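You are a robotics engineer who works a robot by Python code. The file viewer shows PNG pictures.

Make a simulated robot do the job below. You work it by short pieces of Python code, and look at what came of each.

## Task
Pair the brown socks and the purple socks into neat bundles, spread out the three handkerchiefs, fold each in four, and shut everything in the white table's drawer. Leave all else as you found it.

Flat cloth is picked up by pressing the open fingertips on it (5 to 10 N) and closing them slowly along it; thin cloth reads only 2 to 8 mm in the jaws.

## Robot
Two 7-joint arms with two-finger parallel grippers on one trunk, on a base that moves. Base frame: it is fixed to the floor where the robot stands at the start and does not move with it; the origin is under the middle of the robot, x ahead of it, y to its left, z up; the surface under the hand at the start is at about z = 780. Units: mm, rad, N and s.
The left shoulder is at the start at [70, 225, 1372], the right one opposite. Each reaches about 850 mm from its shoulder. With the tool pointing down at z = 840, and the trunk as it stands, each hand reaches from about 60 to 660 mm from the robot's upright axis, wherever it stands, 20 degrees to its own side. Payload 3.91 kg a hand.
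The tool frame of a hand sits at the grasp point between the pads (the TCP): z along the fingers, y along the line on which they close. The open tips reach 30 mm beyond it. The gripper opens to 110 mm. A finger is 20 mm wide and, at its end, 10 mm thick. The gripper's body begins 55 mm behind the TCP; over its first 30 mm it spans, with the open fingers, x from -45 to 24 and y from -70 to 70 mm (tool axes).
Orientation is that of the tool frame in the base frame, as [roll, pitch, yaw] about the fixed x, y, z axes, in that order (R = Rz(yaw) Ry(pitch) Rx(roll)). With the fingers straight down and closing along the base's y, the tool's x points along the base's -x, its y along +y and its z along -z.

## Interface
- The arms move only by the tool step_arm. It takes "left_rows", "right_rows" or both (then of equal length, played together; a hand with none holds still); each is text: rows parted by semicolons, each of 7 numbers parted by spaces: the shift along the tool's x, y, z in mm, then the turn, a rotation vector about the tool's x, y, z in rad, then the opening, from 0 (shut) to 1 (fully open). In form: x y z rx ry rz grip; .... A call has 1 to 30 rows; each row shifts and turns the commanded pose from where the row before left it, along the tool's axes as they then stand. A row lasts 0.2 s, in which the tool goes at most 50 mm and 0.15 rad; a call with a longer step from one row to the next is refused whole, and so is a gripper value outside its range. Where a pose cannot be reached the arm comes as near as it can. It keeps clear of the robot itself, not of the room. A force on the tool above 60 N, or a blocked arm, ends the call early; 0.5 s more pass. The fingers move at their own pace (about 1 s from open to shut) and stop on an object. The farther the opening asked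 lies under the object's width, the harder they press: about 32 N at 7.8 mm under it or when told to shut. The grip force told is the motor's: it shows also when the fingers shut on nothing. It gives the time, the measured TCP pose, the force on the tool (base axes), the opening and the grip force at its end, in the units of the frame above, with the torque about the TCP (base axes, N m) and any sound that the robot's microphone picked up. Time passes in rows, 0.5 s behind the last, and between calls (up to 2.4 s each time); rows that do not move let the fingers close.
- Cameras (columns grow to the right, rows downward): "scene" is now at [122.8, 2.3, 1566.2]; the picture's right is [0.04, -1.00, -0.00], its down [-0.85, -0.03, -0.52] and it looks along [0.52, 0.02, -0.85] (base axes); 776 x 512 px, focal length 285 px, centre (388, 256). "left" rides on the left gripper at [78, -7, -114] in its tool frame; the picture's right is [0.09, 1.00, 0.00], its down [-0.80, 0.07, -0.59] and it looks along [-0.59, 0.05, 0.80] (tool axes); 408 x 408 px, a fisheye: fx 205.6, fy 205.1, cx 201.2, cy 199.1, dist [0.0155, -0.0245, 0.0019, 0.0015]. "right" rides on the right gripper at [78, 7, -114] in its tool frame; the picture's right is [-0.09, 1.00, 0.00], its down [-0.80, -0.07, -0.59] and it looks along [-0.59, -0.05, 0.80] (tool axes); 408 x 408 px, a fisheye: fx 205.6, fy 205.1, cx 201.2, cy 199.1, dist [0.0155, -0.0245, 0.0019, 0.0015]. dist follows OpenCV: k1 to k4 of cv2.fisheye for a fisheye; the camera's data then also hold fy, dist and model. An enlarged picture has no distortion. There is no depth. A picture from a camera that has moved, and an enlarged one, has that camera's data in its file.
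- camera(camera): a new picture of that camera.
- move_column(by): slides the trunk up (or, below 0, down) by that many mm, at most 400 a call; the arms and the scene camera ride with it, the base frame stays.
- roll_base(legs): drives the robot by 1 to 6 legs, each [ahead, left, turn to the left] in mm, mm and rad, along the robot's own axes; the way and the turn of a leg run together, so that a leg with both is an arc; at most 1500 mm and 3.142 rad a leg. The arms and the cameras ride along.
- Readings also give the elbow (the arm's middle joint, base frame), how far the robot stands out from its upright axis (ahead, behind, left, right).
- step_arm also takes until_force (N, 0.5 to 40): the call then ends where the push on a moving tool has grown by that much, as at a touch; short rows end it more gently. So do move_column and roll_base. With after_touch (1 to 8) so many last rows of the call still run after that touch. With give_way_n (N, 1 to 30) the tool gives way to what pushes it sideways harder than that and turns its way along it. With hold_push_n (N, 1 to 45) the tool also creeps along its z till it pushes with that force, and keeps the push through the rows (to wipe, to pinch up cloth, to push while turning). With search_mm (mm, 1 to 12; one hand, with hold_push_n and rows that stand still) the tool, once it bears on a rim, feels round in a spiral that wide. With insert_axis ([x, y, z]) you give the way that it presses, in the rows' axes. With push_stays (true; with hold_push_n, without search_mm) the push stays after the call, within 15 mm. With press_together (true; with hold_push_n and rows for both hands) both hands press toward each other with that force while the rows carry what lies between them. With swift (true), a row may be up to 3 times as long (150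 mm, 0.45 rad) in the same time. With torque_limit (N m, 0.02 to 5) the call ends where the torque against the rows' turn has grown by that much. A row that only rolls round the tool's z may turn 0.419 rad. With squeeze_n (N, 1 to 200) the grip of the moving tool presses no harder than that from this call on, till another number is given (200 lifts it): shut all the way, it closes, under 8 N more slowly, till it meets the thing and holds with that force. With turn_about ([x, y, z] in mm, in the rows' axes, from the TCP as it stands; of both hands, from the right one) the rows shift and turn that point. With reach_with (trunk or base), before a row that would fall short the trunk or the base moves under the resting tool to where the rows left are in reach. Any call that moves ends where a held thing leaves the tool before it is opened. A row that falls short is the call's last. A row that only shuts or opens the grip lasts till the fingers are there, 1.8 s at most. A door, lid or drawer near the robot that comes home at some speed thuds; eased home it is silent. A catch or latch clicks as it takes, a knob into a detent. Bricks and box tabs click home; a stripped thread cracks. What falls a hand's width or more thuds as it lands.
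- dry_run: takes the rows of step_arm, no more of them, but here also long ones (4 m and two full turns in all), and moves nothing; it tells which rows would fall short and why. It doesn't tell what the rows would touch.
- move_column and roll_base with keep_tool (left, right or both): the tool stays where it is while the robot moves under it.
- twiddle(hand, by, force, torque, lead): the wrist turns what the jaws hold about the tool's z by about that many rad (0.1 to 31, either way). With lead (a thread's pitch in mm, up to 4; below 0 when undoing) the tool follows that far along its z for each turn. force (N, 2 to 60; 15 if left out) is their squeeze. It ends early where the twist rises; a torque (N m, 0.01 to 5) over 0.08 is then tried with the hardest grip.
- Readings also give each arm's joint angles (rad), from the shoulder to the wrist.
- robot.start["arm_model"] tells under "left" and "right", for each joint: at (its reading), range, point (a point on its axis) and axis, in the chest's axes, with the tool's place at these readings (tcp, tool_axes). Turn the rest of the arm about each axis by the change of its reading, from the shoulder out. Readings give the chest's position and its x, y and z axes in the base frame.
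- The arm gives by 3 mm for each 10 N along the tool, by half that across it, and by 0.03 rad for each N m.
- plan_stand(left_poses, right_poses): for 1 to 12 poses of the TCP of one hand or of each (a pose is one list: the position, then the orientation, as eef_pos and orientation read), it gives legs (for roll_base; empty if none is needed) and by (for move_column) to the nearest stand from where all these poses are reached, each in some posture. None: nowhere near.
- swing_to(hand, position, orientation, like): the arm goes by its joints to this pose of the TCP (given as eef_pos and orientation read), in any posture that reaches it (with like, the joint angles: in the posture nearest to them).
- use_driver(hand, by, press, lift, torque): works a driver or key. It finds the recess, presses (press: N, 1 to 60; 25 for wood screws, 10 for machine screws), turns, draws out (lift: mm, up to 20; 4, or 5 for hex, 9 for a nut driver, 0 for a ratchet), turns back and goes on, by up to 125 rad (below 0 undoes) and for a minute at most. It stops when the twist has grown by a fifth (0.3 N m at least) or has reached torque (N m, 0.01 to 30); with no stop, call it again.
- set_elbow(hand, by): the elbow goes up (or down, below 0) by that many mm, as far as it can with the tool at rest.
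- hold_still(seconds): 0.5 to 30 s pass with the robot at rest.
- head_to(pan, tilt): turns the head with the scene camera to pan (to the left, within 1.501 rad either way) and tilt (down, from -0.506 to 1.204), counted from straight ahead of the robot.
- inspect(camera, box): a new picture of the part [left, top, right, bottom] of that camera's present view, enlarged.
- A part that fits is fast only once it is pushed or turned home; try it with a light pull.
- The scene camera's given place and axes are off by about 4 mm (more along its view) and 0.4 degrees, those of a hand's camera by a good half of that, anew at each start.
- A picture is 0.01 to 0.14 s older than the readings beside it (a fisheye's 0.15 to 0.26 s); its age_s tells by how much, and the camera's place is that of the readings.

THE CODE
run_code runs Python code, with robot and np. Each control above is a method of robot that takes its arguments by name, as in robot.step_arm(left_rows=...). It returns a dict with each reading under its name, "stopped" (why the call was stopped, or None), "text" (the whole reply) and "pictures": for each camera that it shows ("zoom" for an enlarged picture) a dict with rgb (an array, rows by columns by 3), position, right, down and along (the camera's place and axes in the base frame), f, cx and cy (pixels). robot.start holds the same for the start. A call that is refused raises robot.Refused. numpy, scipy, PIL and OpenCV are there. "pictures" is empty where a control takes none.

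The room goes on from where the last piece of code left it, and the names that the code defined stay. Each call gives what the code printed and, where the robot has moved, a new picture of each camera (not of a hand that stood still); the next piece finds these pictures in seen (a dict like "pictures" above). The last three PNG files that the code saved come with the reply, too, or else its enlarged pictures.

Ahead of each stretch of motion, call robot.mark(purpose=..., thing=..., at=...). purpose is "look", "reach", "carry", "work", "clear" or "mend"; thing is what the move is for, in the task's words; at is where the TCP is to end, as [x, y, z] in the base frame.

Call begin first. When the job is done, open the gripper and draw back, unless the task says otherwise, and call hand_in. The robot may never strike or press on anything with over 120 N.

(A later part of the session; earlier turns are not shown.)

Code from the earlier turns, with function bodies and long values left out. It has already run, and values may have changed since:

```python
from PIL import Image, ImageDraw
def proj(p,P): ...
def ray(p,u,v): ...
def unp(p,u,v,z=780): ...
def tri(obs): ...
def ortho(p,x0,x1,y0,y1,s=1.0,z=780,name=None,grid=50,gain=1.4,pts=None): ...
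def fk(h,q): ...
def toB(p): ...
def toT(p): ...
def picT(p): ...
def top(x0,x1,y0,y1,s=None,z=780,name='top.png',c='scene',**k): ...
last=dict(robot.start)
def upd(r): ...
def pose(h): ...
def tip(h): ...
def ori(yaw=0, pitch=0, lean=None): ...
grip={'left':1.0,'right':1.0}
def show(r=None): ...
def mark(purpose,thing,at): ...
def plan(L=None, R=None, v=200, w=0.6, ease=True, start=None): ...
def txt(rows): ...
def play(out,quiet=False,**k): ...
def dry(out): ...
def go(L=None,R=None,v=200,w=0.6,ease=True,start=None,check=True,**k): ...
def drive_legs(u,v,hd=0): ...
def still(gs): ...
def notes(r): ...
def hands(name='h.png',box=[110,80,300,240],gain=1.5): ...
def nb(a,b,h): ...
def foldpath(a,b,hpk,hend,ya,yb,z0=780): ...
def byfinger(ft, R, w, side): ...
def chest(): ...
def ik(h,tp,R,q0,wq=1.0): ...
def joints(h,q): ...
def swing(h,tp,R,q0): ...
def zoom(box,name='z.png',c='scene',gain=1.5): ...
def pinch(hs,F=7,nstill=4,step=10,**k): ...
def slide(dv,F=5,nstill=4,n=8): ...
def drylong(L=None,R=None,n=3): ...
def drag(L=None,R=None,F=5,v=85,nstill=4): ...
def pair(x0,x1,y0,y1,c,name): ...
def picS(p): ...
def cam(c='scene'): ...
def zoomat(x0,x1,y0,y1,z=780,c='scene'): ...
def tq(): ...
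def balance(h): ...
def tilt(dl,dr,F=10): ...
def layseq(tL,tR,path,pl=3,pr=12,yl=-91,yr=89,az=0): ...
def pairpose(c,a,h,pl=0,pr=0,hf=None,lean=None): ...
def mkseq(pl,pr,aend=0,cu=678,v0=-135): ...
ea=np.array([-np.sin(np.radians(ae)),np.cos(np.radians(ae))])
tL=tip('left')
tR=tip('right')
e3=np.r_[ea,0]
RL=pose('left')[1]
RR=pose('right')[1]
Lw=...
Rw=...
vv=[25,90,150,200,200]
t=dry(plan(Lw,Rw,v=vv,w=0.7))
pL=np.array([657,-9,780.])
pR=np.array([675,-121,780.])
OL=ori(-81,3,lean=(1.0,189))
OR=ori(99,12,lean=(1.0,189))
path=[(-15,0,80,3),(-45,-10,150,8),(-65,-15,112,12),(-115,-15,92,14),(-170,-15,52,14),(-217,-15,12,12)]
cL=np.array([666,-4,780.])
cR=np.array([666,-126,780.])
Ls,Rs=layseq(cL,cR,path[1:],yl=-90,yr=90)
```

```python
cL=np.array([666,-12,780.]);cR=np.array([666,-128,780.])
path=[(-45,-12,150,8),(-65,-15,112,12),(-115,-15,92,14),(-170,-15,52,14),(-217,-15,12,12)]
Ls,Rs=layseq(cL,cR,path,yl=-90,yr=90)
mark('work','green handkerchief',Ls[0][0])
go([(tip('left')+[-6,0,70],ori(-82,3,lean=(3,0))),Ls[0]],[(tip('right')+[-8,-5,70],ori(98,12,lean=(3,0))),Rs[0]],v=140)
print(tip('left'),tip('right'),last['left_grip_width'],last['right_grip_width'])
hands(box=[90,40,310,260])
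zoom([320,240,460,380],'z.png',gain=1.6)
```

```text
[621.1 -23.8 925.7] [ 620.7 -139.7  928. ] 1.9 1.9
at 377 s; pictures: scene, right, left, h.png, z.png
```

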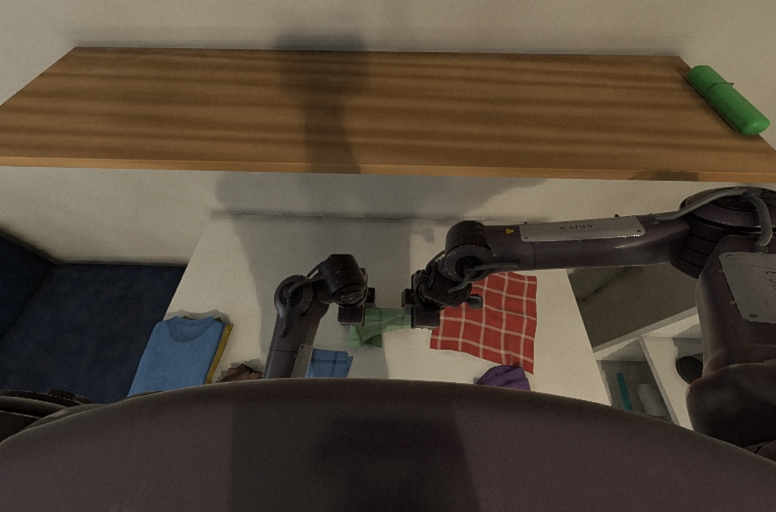

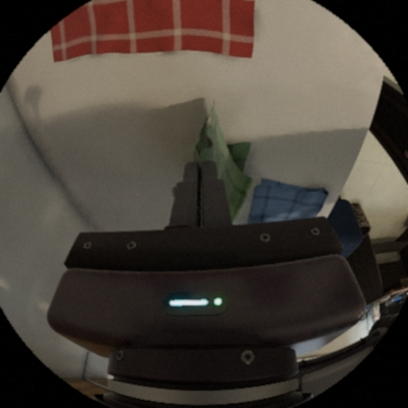

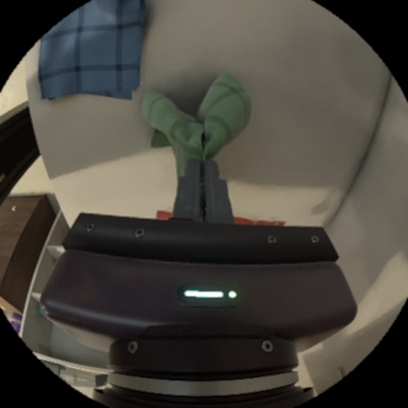

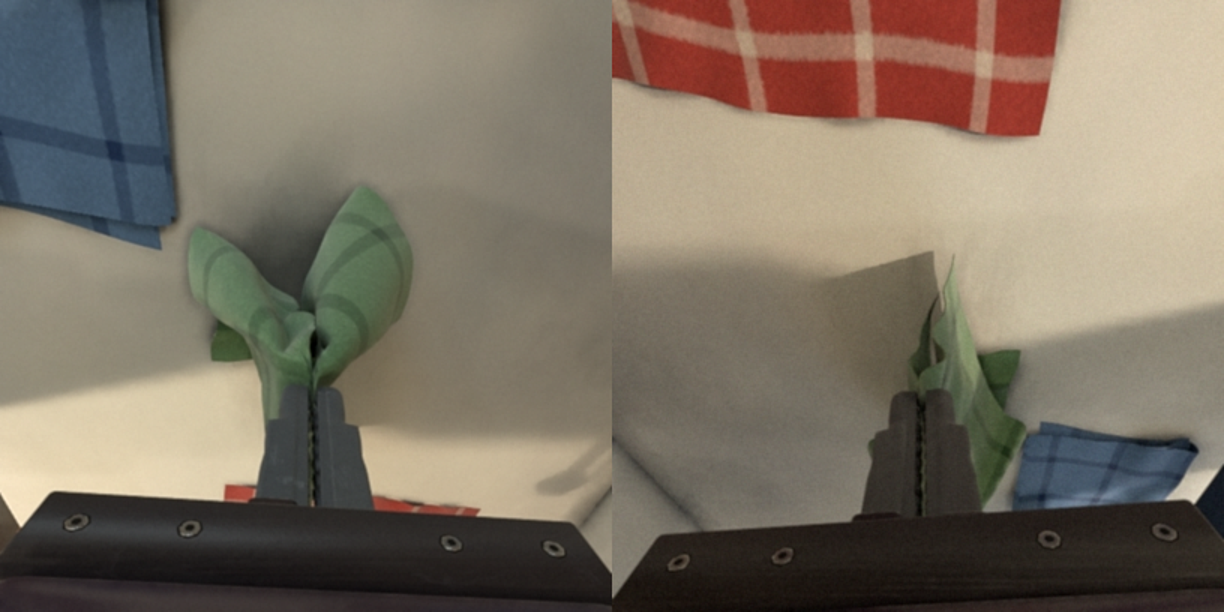

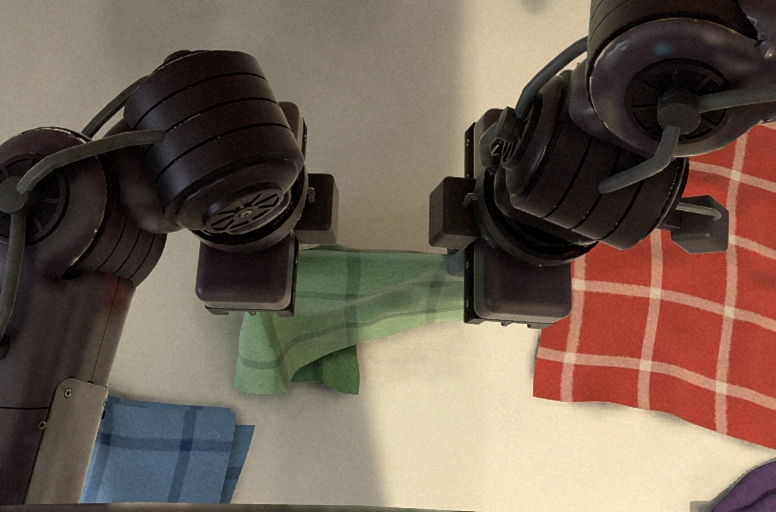

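```python
print(toT(last['right_elbow']),toT(last['left_elbow']),last['right_joint angles'])
half=57.5
def pp(cl,a,h,pl,pr,ln,hr=None):
    e=np.array([np.cos(np.radians(a)),np.sin(np.radians(a)),0]);c=np.array([cl[0],cl[1],780+h])
    return (c,ori(a-180,pl,lean=(ln+1e-6,0))),(c-e*2*half+[0,0,0 if hr is None else hr-h],ori(a,pr,lean=(ln+1e-6,0)))
seq=[pp((640,0),88,190,3,14,12),pp((680,90),84,200,2,20,15),pp((705,155),80,195,0,24,15),pp((700,128),80,150,0,22,14),pp((690,70),80,100,2,18,10),pp((679,10),80,55,3,14,6),pp((671,-38),80,30,3,12,3)]
for s in seq: print(s[0][0].round(),s[1][0].round())
dry(plan([s[0] for s in seq],[s[1] for s in seq],v=150))
q=np.array(last['right_joint angles'])
for s in seq:
    q,e=ik('right',s[1][0],s[1][1],q);print(joints('right',q)[[3,4,5,6]].round(),round(e,1))
zoom([120,50,290,220],'z.png','left',1.8)
```

```text
[ 575.7 -475.  1308.1] [ 276.    79.1 1079. ] [1.351, 0.588, -1.913, 2.016, -0.963, -0.452, 1.274]
[640   0 970] [ 636. -115.  970.]
[680  90 980] [668. -24. 980.]
[705 155 975] [685.  42. 975.]
[700 128 930] [680.  15. 930.]
[690  70 880] [670. -43. 880.]
[679  10 835] [ 659. -103.  835.]
[671 -38 810] [ 651. -151.  810.]
dry(18): every row is in reach
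[[ 585. -466. 1323.]
 [ 608. -192. 1247.]
 [ 590. -168. 1178.]
 [ 601. -155. 1126.]] 0.0
[[ 607. -408. 1309.]
 [ 623. -131. 1244.]
 [ 607.  -99. 1178.]
 [ 622.  -81. 1128.]] 0.0
[[ 613. -361. 1293.]
 [ 634.  -84. 1228.]
 [ 618.  -46. 1165.]
 [ 635.  -24. 1118.]] 0.0
[[ 606. -374. 1277.]
 [ 633. -104. 1187.]
 [ 617.  -66. 1124.]
 [ 633.  -46. 1076.]] 0.0
[[ 596. -402. 1267.]
 [ 638. -145. 1148.]
 [ 622. -110. 1084.]
 [ 634.  -94. 1033.]] 0.0
[[ 585. -425. 1259.]
 [ 643. -186. 1113.]
 [ 628. -156. 1046.]
 [ 635. -143.  993.]] 0.0
[[ 575. -446. 1257.]
 [ 646. -224. 1093.]
 [ 632. -196. 1024.]
 [ 637. -185.  971.]] 0.0
at 377 s; pictures: scene, z.png
```

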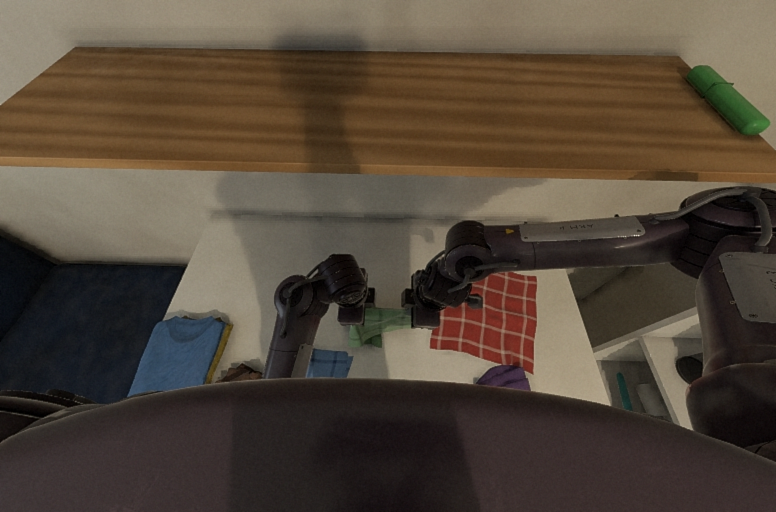

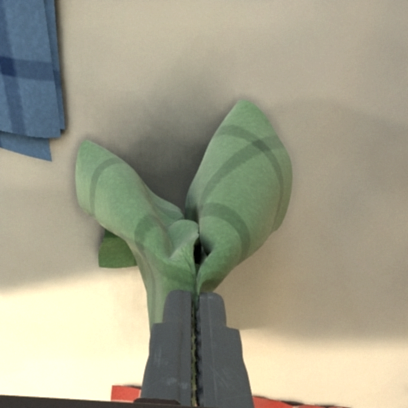

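```python
A=72;e3=np.array([np.cos(np.radians(A)),np.sin(np.radians(A))]);P0=np.array([706,150])
seq=[pp((630,0),87,190,3,14,12),pp((670,90),78,200,2,20,15),pp(P0,A,195,0,22,15)]+[pp(P0-e3*s,A,h,pl,pr,ln) for s,h,pl,pr,ln in [(25,150,0,21,14),(85,100,2,18,10),(145,55,3,14,6),(190,30,3,12,3)]]
t=dry(plan([s[0] for s in seq],[s[1] for s in seq],v=150))
if 'every row' in t:
    mark('mend','green handkerchief',seq[2][0][0])
    go([s[0] for s in seq[:3]],[s[1] for s in seq[:3]],v=130)
    print(tip('left'),tip('right'),last['left_grip_width'],last['right_grip_width'],toT(last['right_elbow']))
    hands(box=[90,40,310,260])
    zoom([270,220,430,380],'z.png',gain=1.6)
```

```text
dry(17): every row is in reach
[705.  152.1 974.8] [670.1  42.2 973.6] 1.9 1.9 [ 611.3 -349.1 1288. ]
at 381 s; pictures: scene, right, left, h.png, z.png
```

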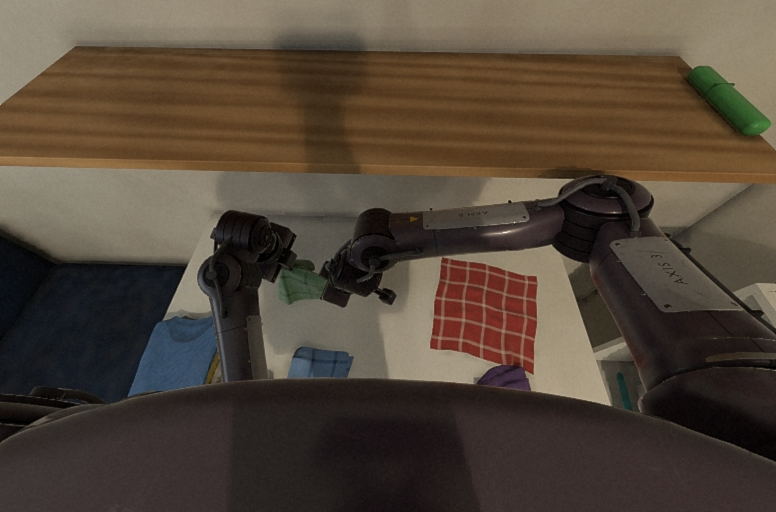

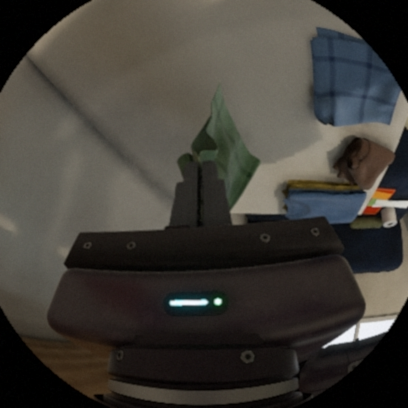

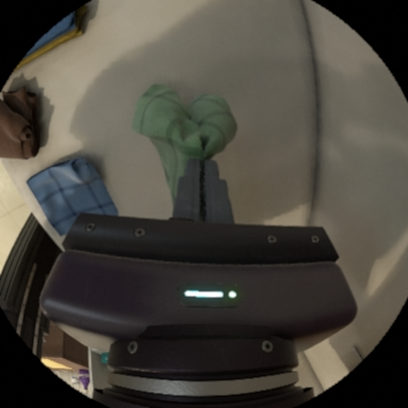

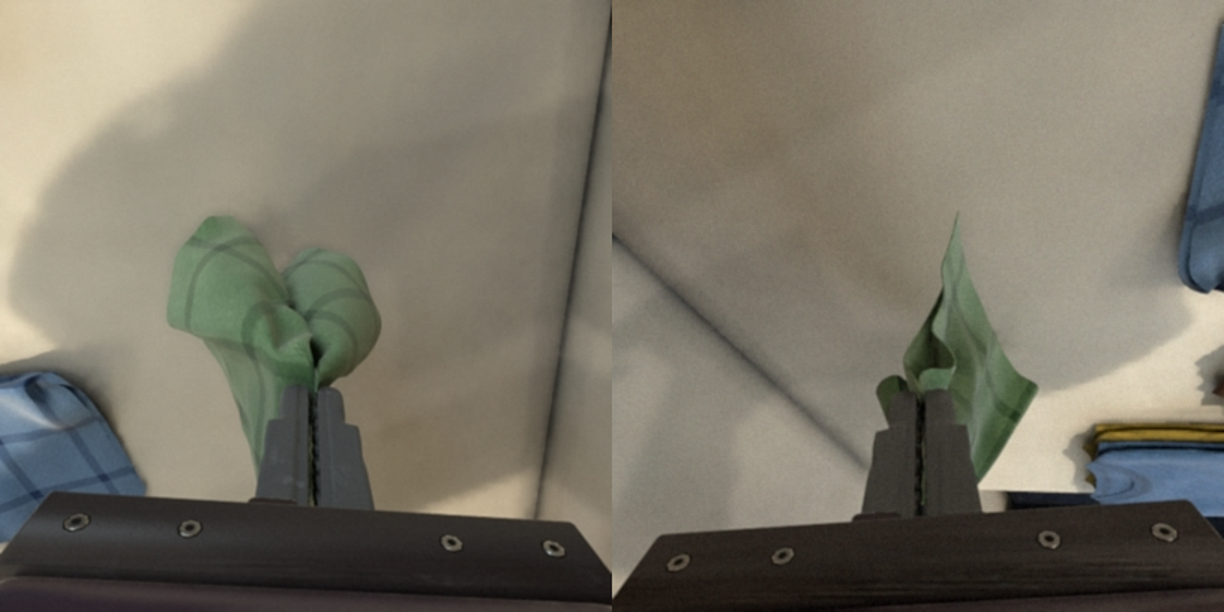

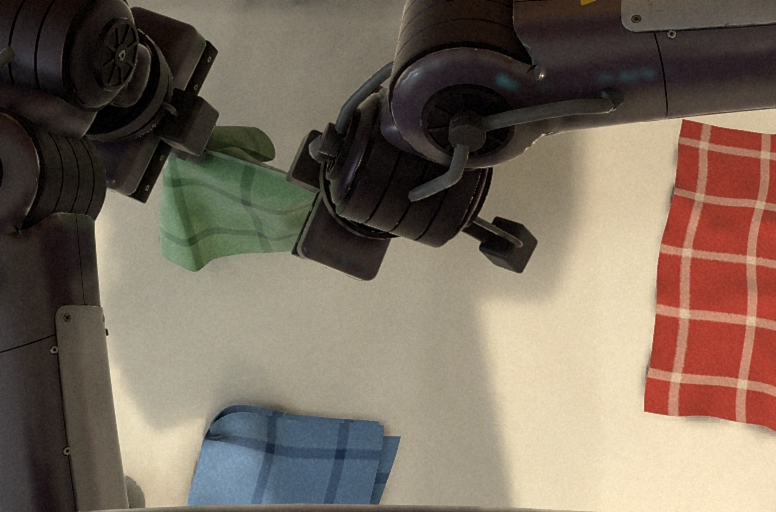

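```python
seq2=[pp(P0-e3*s,A,h,pl,pr,ln) for s,h,pl,pr,ln in [(28,160,0,21,14),(85,110,2,18,10),(145,65,3,14,6),(195,45,3,12,3)]]
mark('mend','green handkerchief',seq2[-1][0][0])
go([s[0] for s in seq2],[s[1] for s in seq2],v=120)
print(tip('left'),tip('right'),last['left_grip_width'],last['right_grip_width'],toT(last['right_elbow']))
hands(box=[40,0,360,300])
zoom([270,220,450,380],'z.png',gain=1.6)
```

```text
[647.1 -35.8 824.4] [ 609.8 -145.9  826.3] 1.9 1.9 [ 568.5 -457.1 1259. ]
at 384 s; pictures: scene, right, left, h.png, z.png
```

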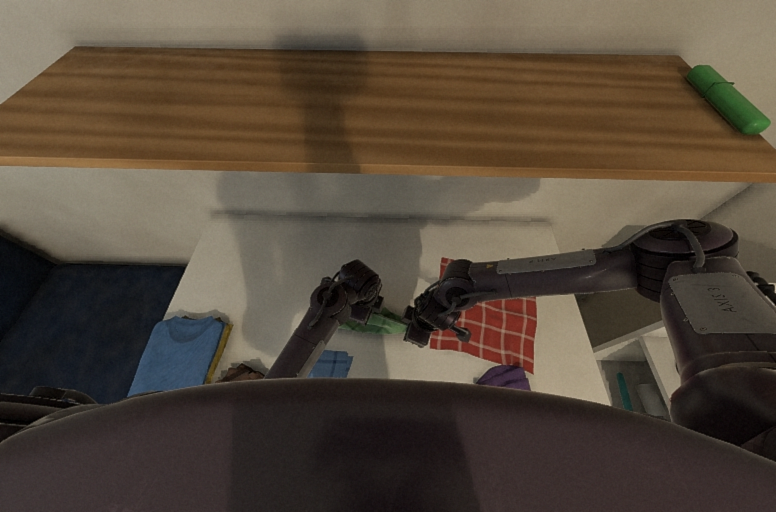

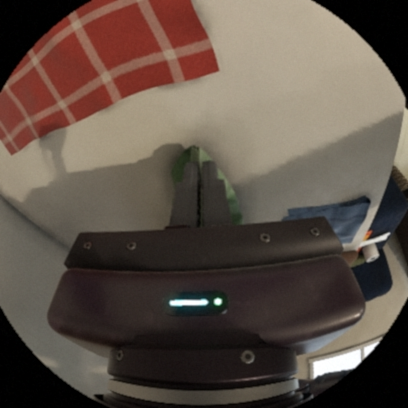

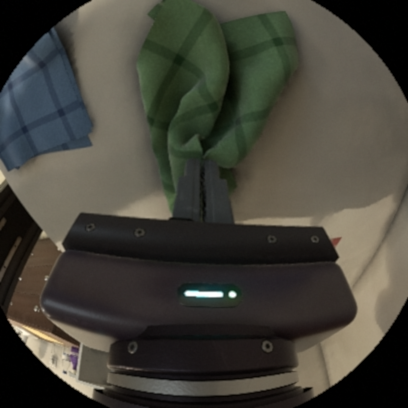

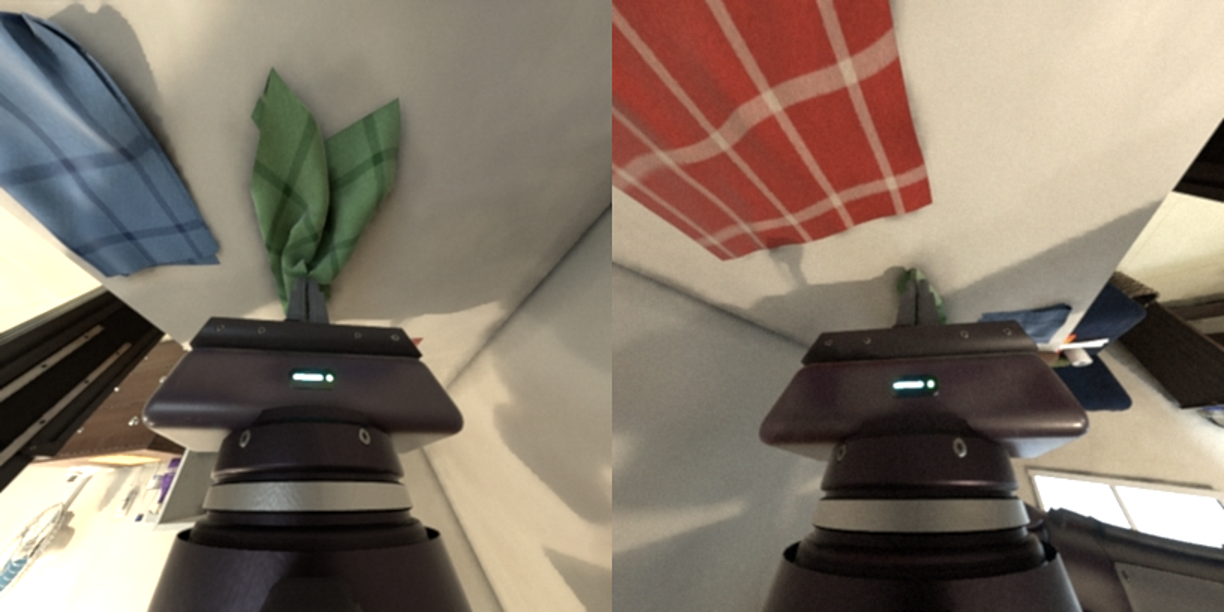

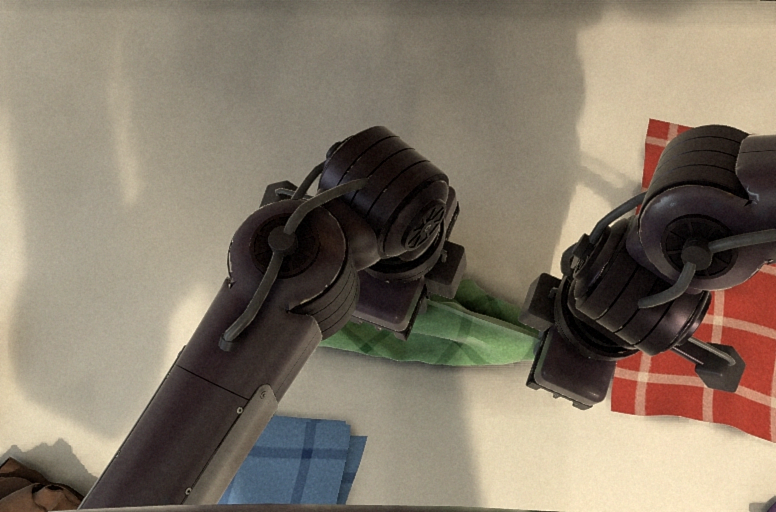

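```python
mark('mend','green handkerchief',(700,150,880))
tl=tip('left');RL=pose('left')[1]
go(L=[(tl+[0,0,-8],RL,22),(tl+[3,8,30],RL,30),((695,125,885),ori(-105,3,lean=(5,0)),35)],v=[30,120,200])
p=cam('left');ortho(p,540,840,-200,260,2.6,785,'l.png',grid=50)
top(540,840,-200,260,name='top.png',grid=50)
```

```text
at 386 s; pictures: scene, left, l.png, top.png
```

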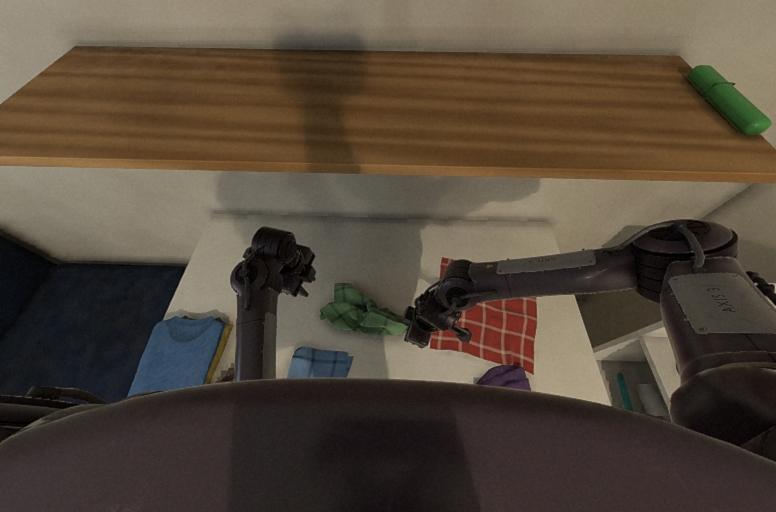

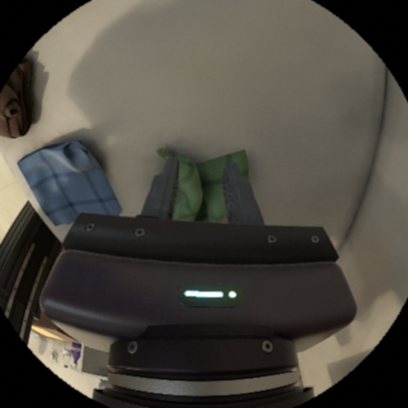

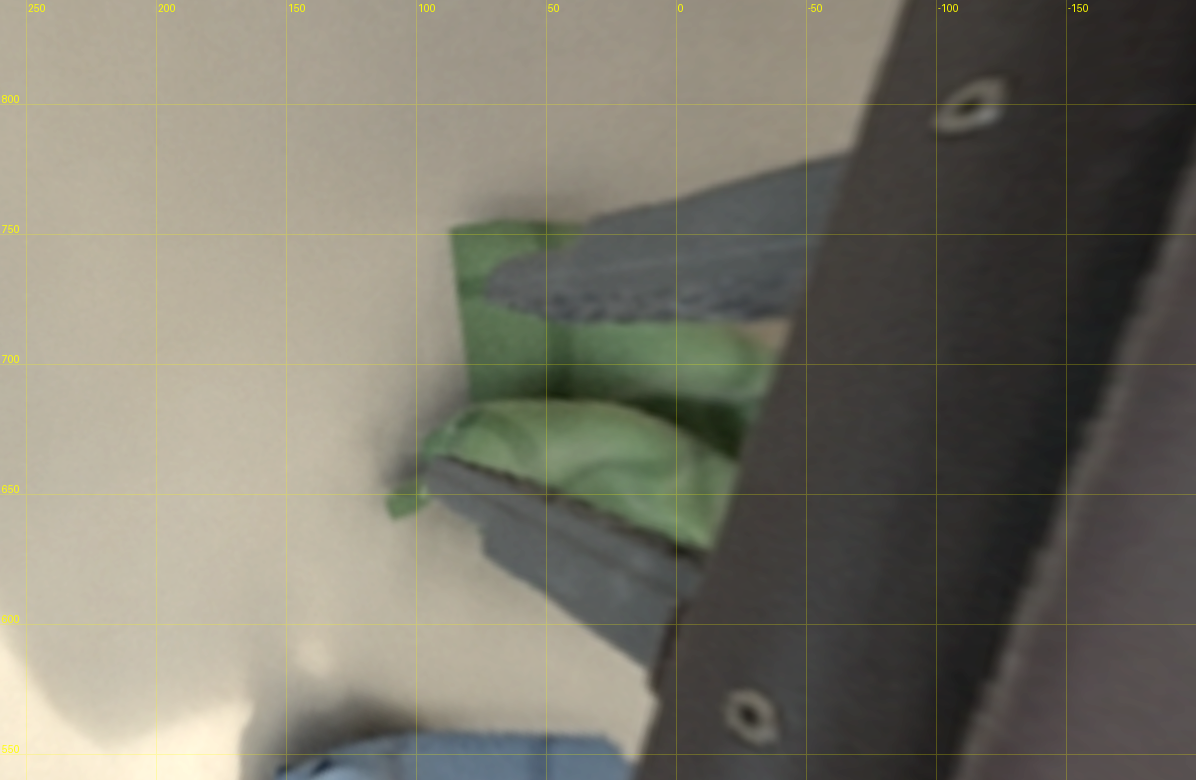

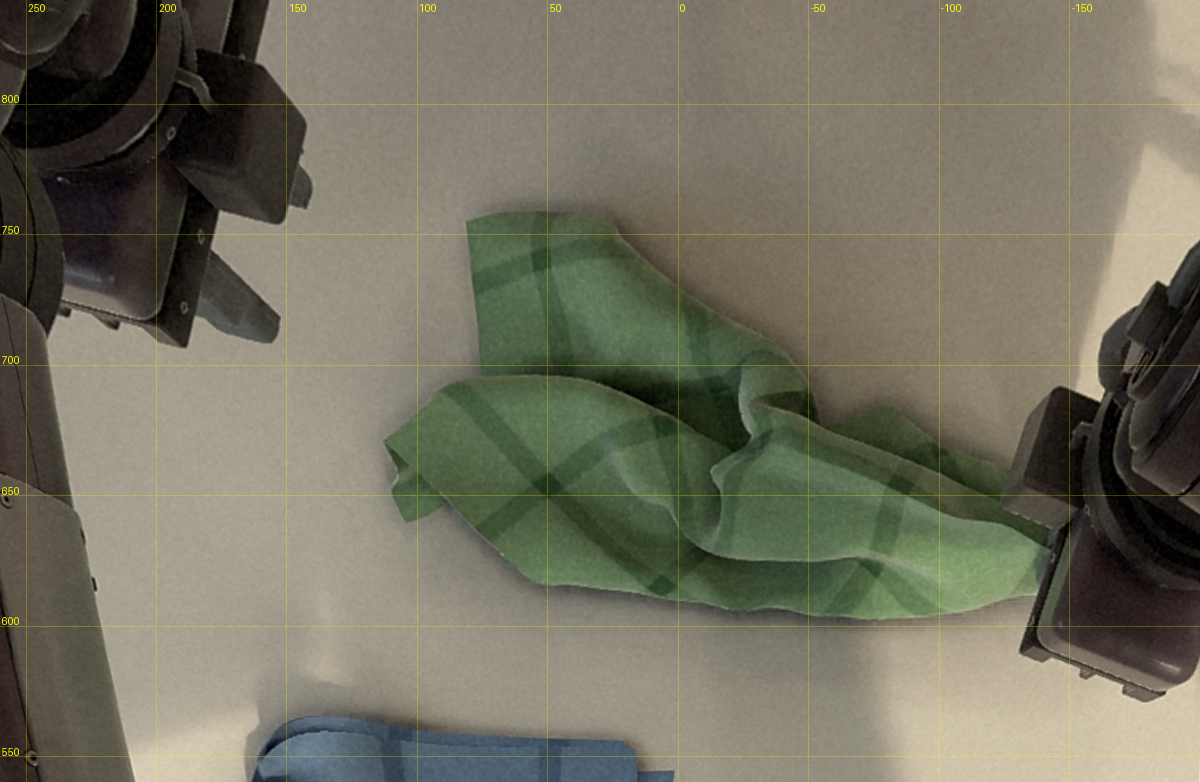

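```python
zoom([310,275,410,345],'z.png',gain=2.0)
zoom([145,130,265,230],'z2.png','left',gain=2.2)
im=Image.open('z2.png').resize((900,900),Image.LANCZOS);im.save('z2.png')
im=Image.open('z.png');im.resize((im.width*3//2,im.height*3//2),Image.LANCZOS).save('z.png')
```

```text
at 386 s; pictures: z2.png, z.png
```

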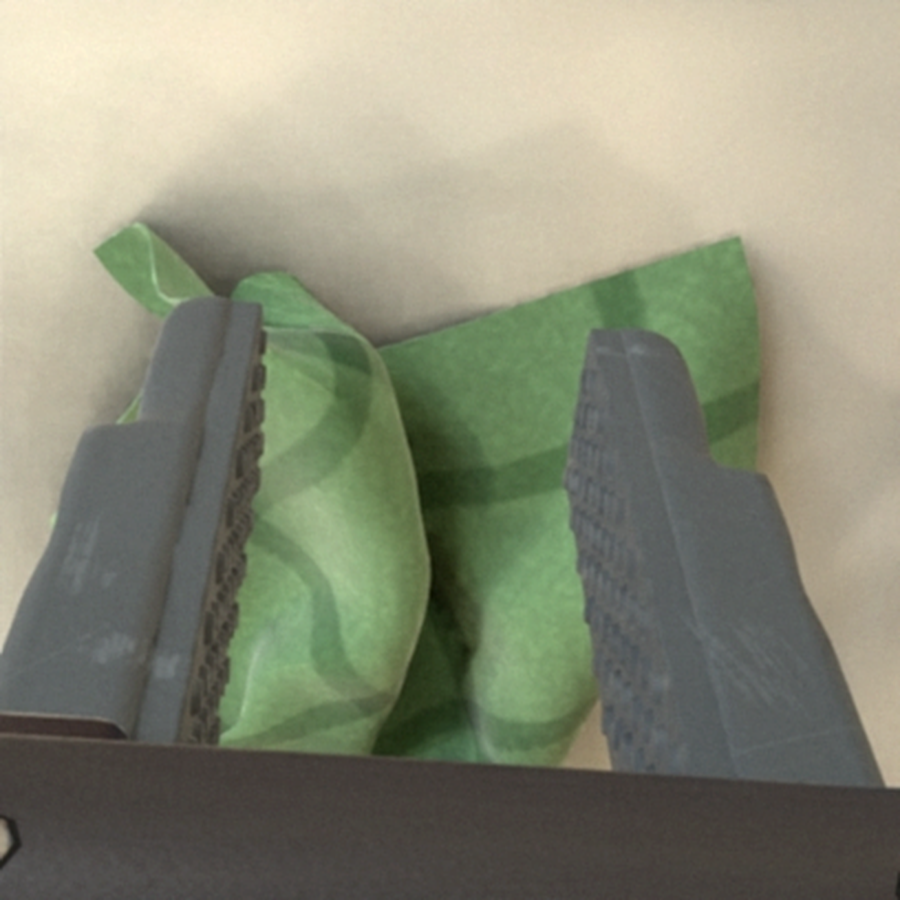

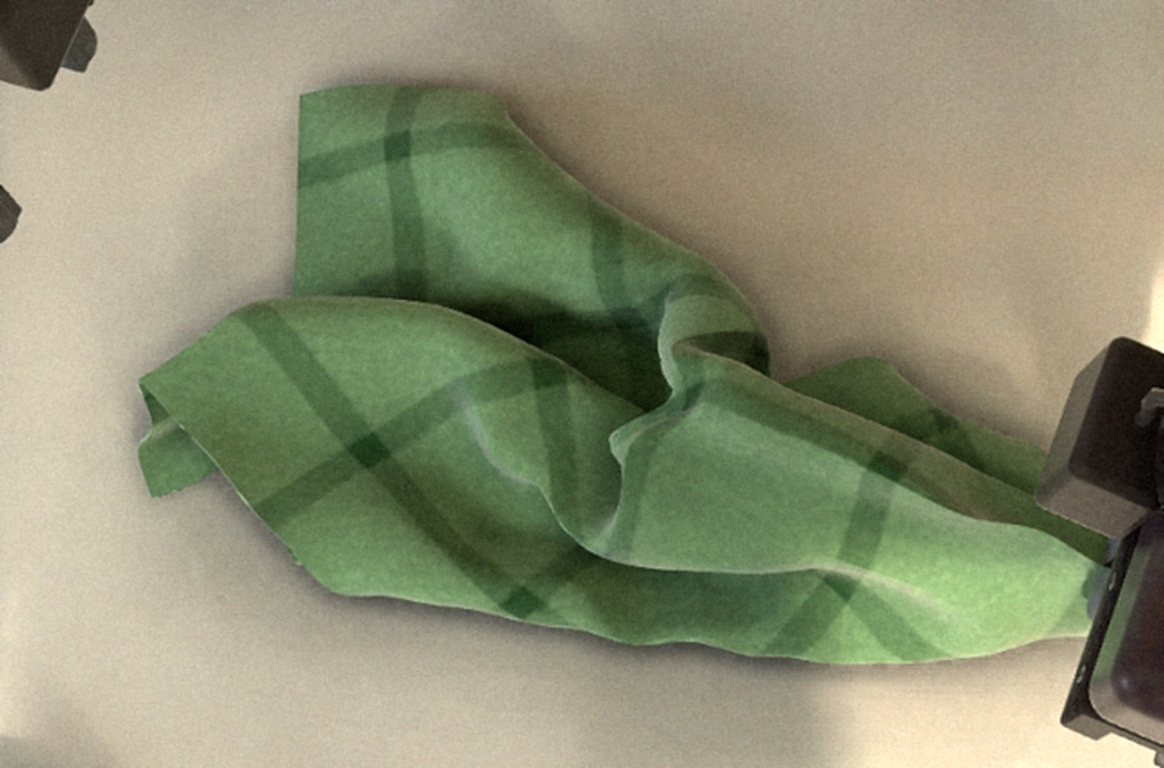

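```python
OLd=ori(-100,0,lean=(6,0))
mark('mend','green handkerchief',(738,62,782))
go(L=[((730,75,825),OLd,2),((738,62,790),OLd,0)],R=[((630,-143,818),ori(74,10,lean=(2,0))),((648,-140,812),ori(76,8))],v=[150,80])
mark('mend','green handkerchief',(868,50,782))
drag(L=[((868,52),OLd,0)],F=5,v=85,nstill=3)
print(tip('left'))
top(540,920,-200,260,name='top.png',grid=50)
```

```text
[869.8  51.8 781.4]
at 391 s; pictures: scene, right, left, top.png
```

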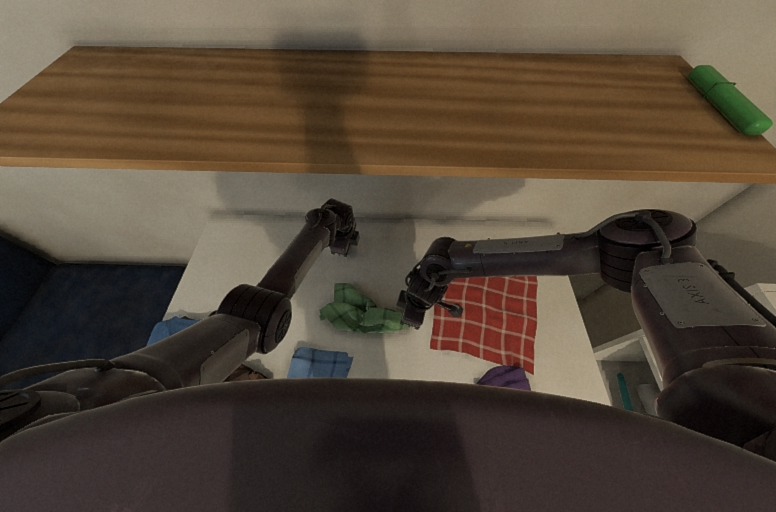

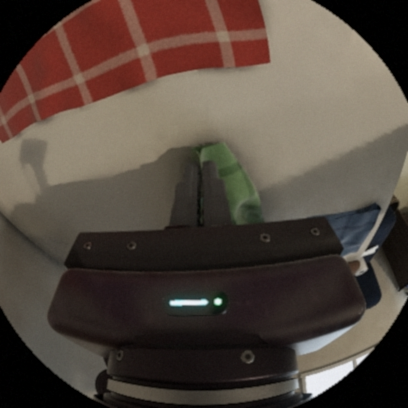

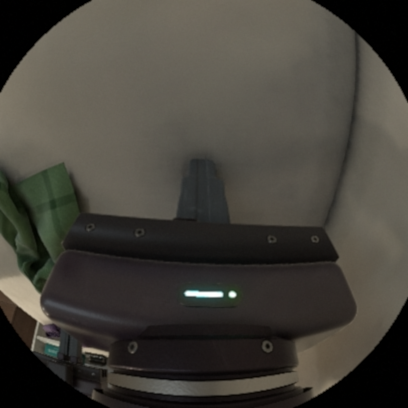

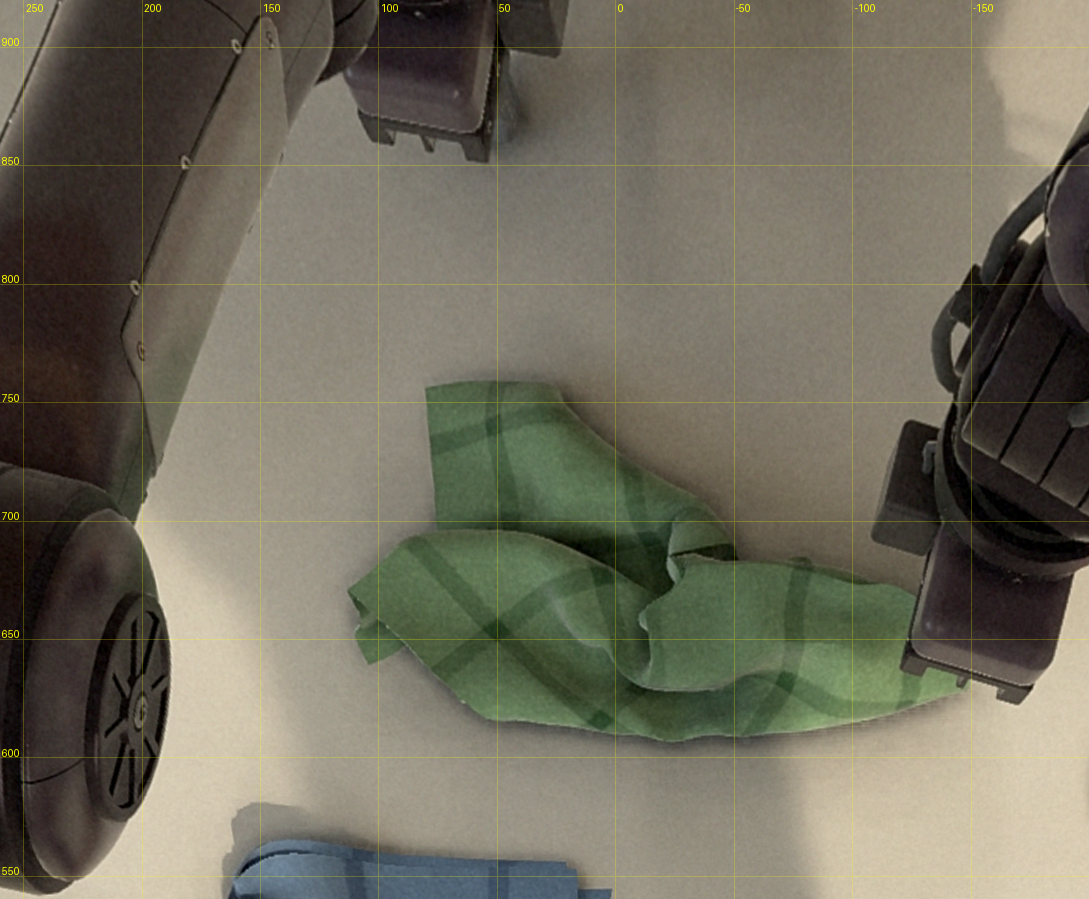

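```python
mark('mend','green handkerchief',(738,62,782))
go(L=[((850,54,800),OLd,0),((760,61,803),OLd,0),((737,62,784),OLd,0)],v=[100,200,80])
upd(robot.step_arm(left_rows=still([0]*3),hold_push_n=5));print(tip('left'),last.get('left_mean force'))
mark('mend','green handkerchief',(868,50,782))
if last['left_mean force'][2]>3:
    drag(L=[((866,52),OLd,0)],F=5,v=85,nstill=1)
print(tip('left'))
top(540,920,-200,260,name='top.png',grid=50)
```

```text
[736.9  62.4 782.2] [1.73, -0.36, 1.06]
[736.9  62.4 782.2]
at 393 s; pictures: scene, left, top.png
```

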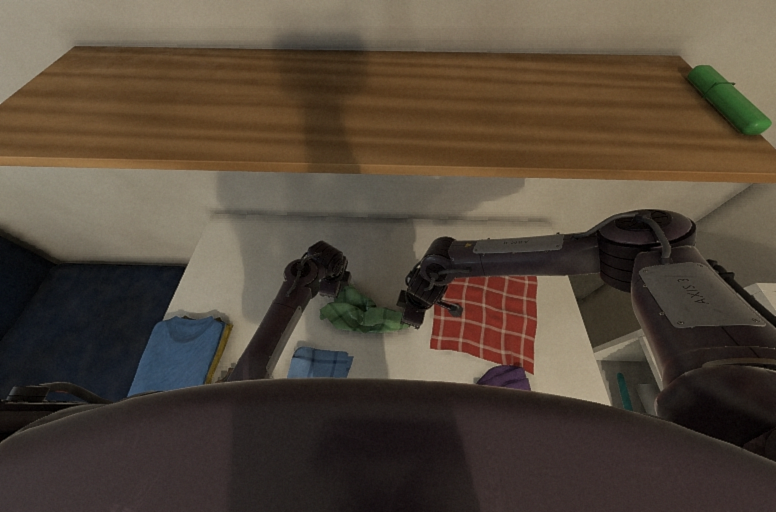

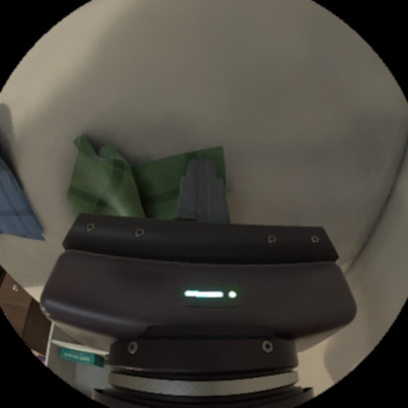

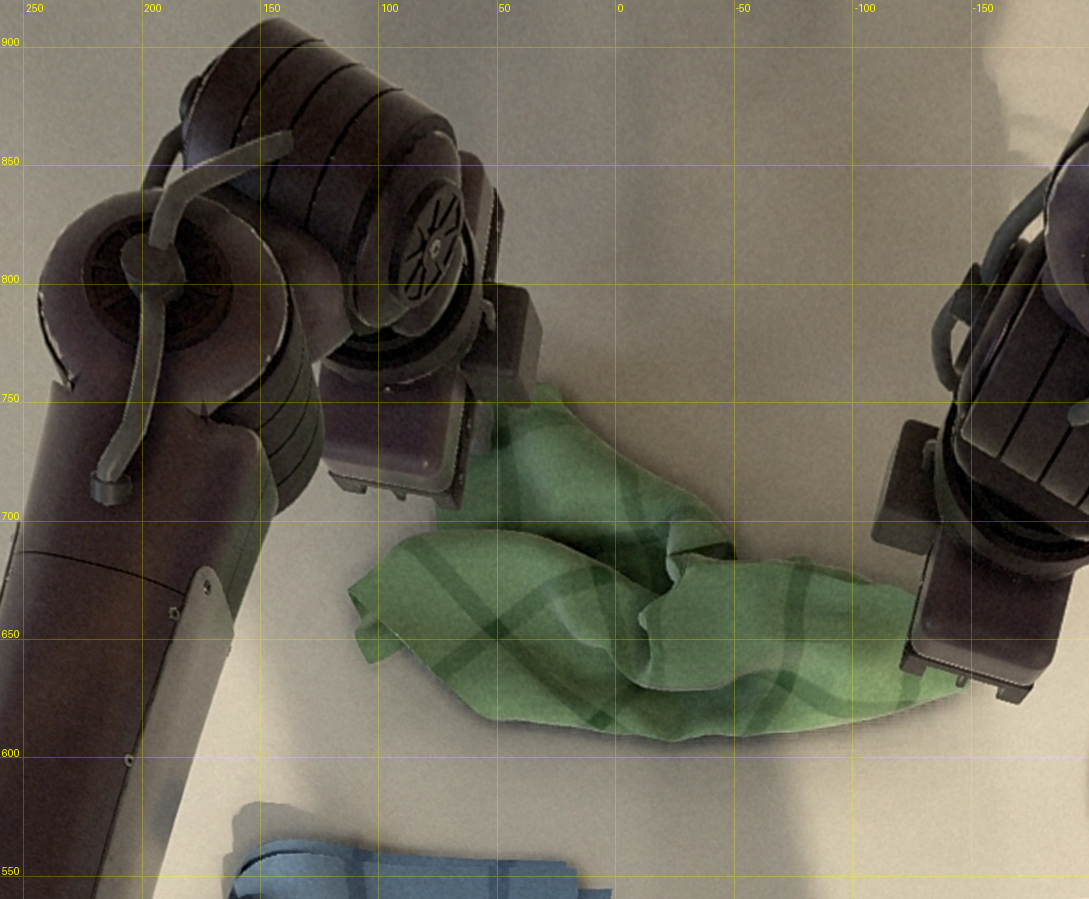

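```python
print(last['left_contact_force'])
drag(L=[((866,52),OLd,0)],F=6,v=80,nstill=5)
print(tip('left'),last['left_contact_force'])
top(540,920,-200,260,name='top.png',grid=50)
```

```text
[1.5, -0.1, 2.2]
[866.8  51.7 782.2] [-0.9, -0.9, 1.6]
at 397 s; pictures: scene, left, top.png
```

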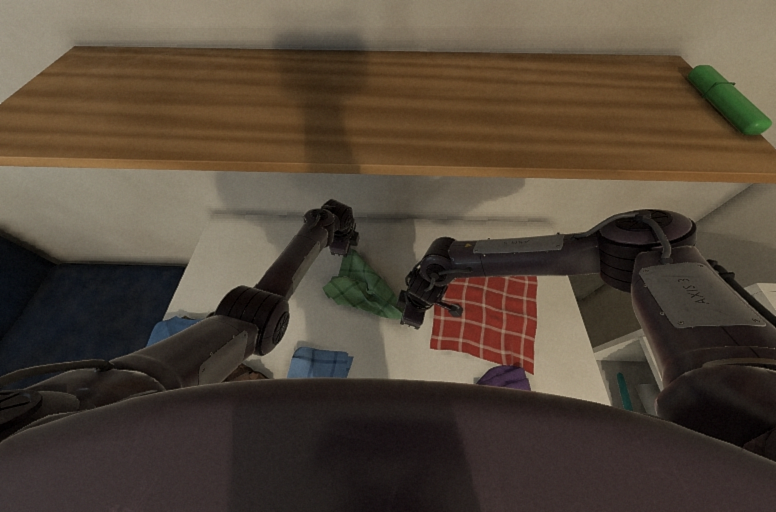

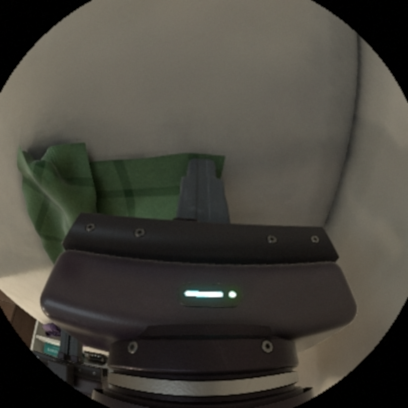

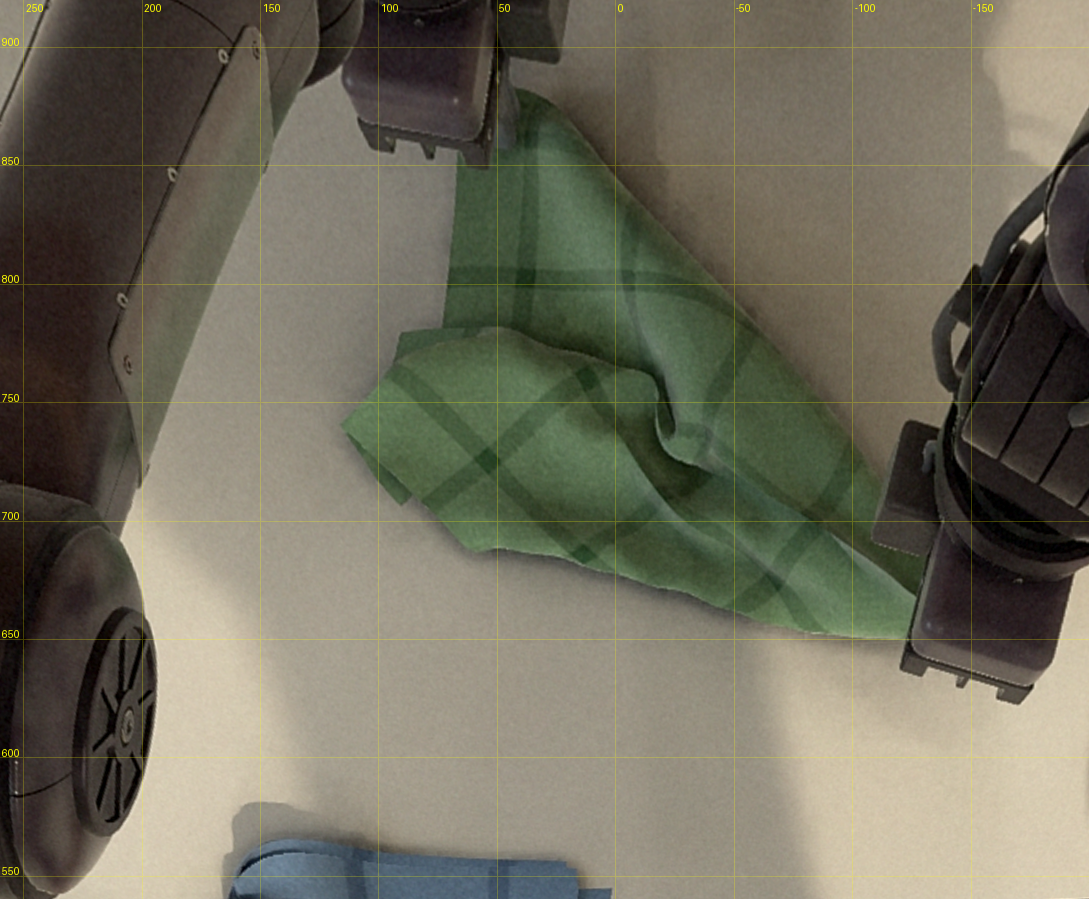

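```python
OS=ori(-93,0,lean=(3.5,180))
mark('mend','green handkerchief',(770,56,782))
ft=np.array([824,53,783.])
go(L=[((855,52,791),ori(-97,0,lean=(3,0)),0),((825,54,791),OS,0),(byfinger(ft,OS,0,1),OS,0)],v=[60,120,50])
upd(robot.step_arm(left_rows=still([0]*5),hold_push_n=5));print(tip('left'),last.get('left_mean force'))
rows=[np.r_[np.zeros(6),0]]
ws=np.linspace(0,105,12)
for a,b in zip(ws[:-1],ws[1:]): rows.append(np.r_[0,-(b-a)/2,0,0,0,0,b/110])
rows.append(np.r_[np.zeros(6),105/110])
r=upd(robot.step_arm(left_rows=txt(rows),hold_push_n=5));notes(r);grip['left']=105/110
print(tip('left'),last['left_grip_width'])
top(540,920,-200,260,name='top.png',grid=50)
zoom([100,100,300,240],'z2.png','left',gain=2.2)
```

```text
[819.3  53.1 781.5] [1.12, 0.54, 3.59]
[765.8  56.  784.5] 105.4
at 403 s; pictures: scene, left, top.png, z2.png
```

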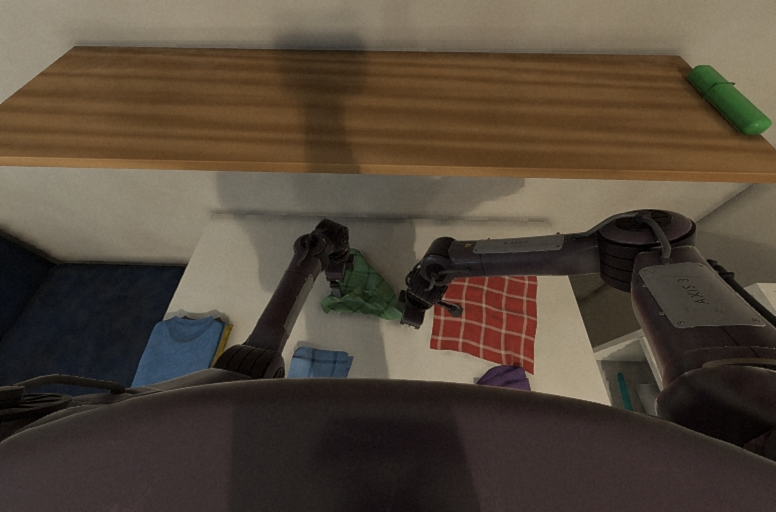

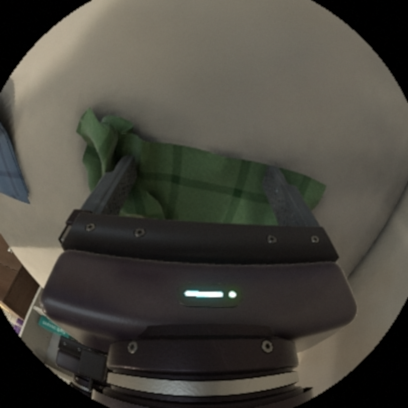

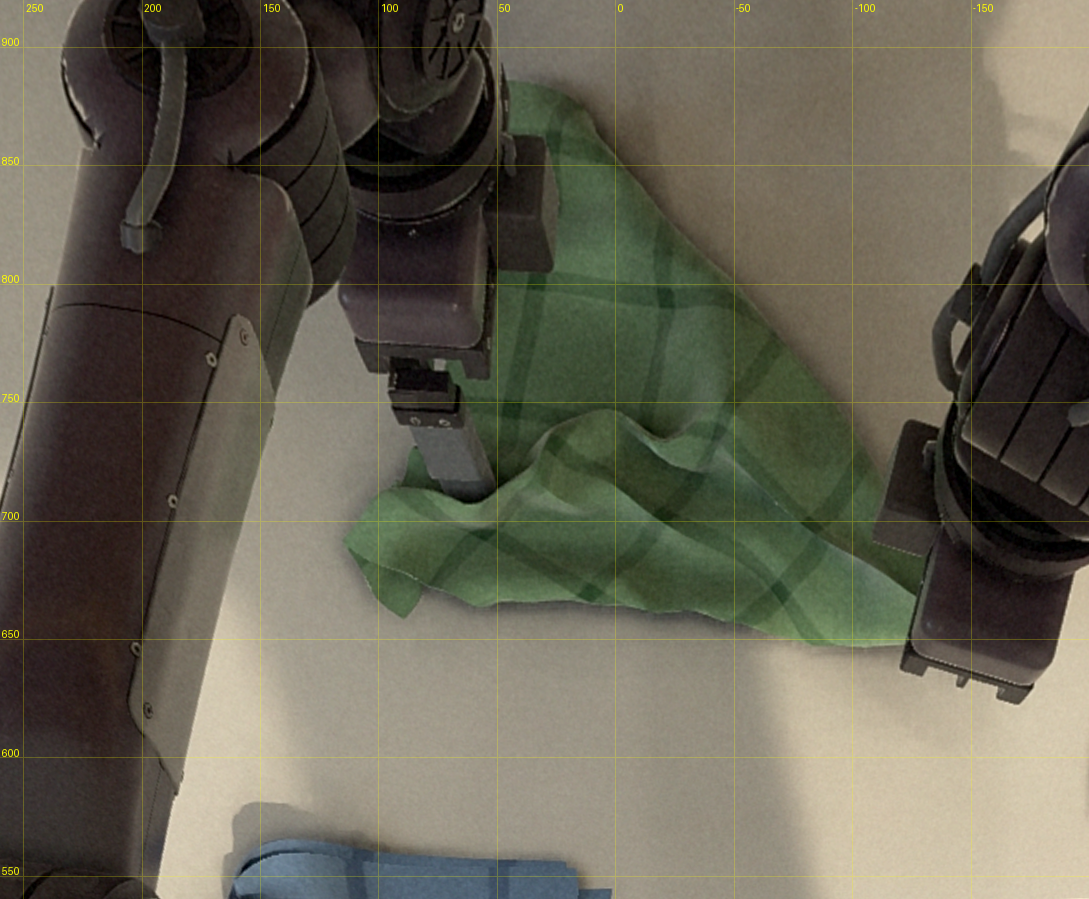

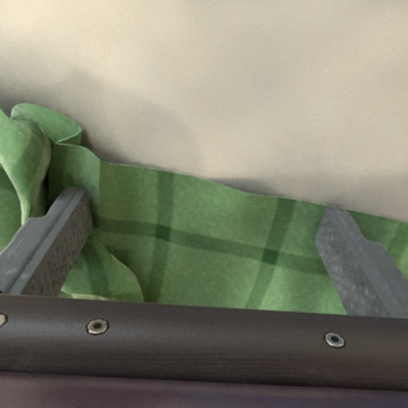

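```python
p=zoom([110,100,260,230],'z2.png','left',gain=2.2)
ortho(p,670,830,-20,130,6,781,'l.png',grid=10)
```

```text
at 403 s; pictures: z2.png, l.png
```

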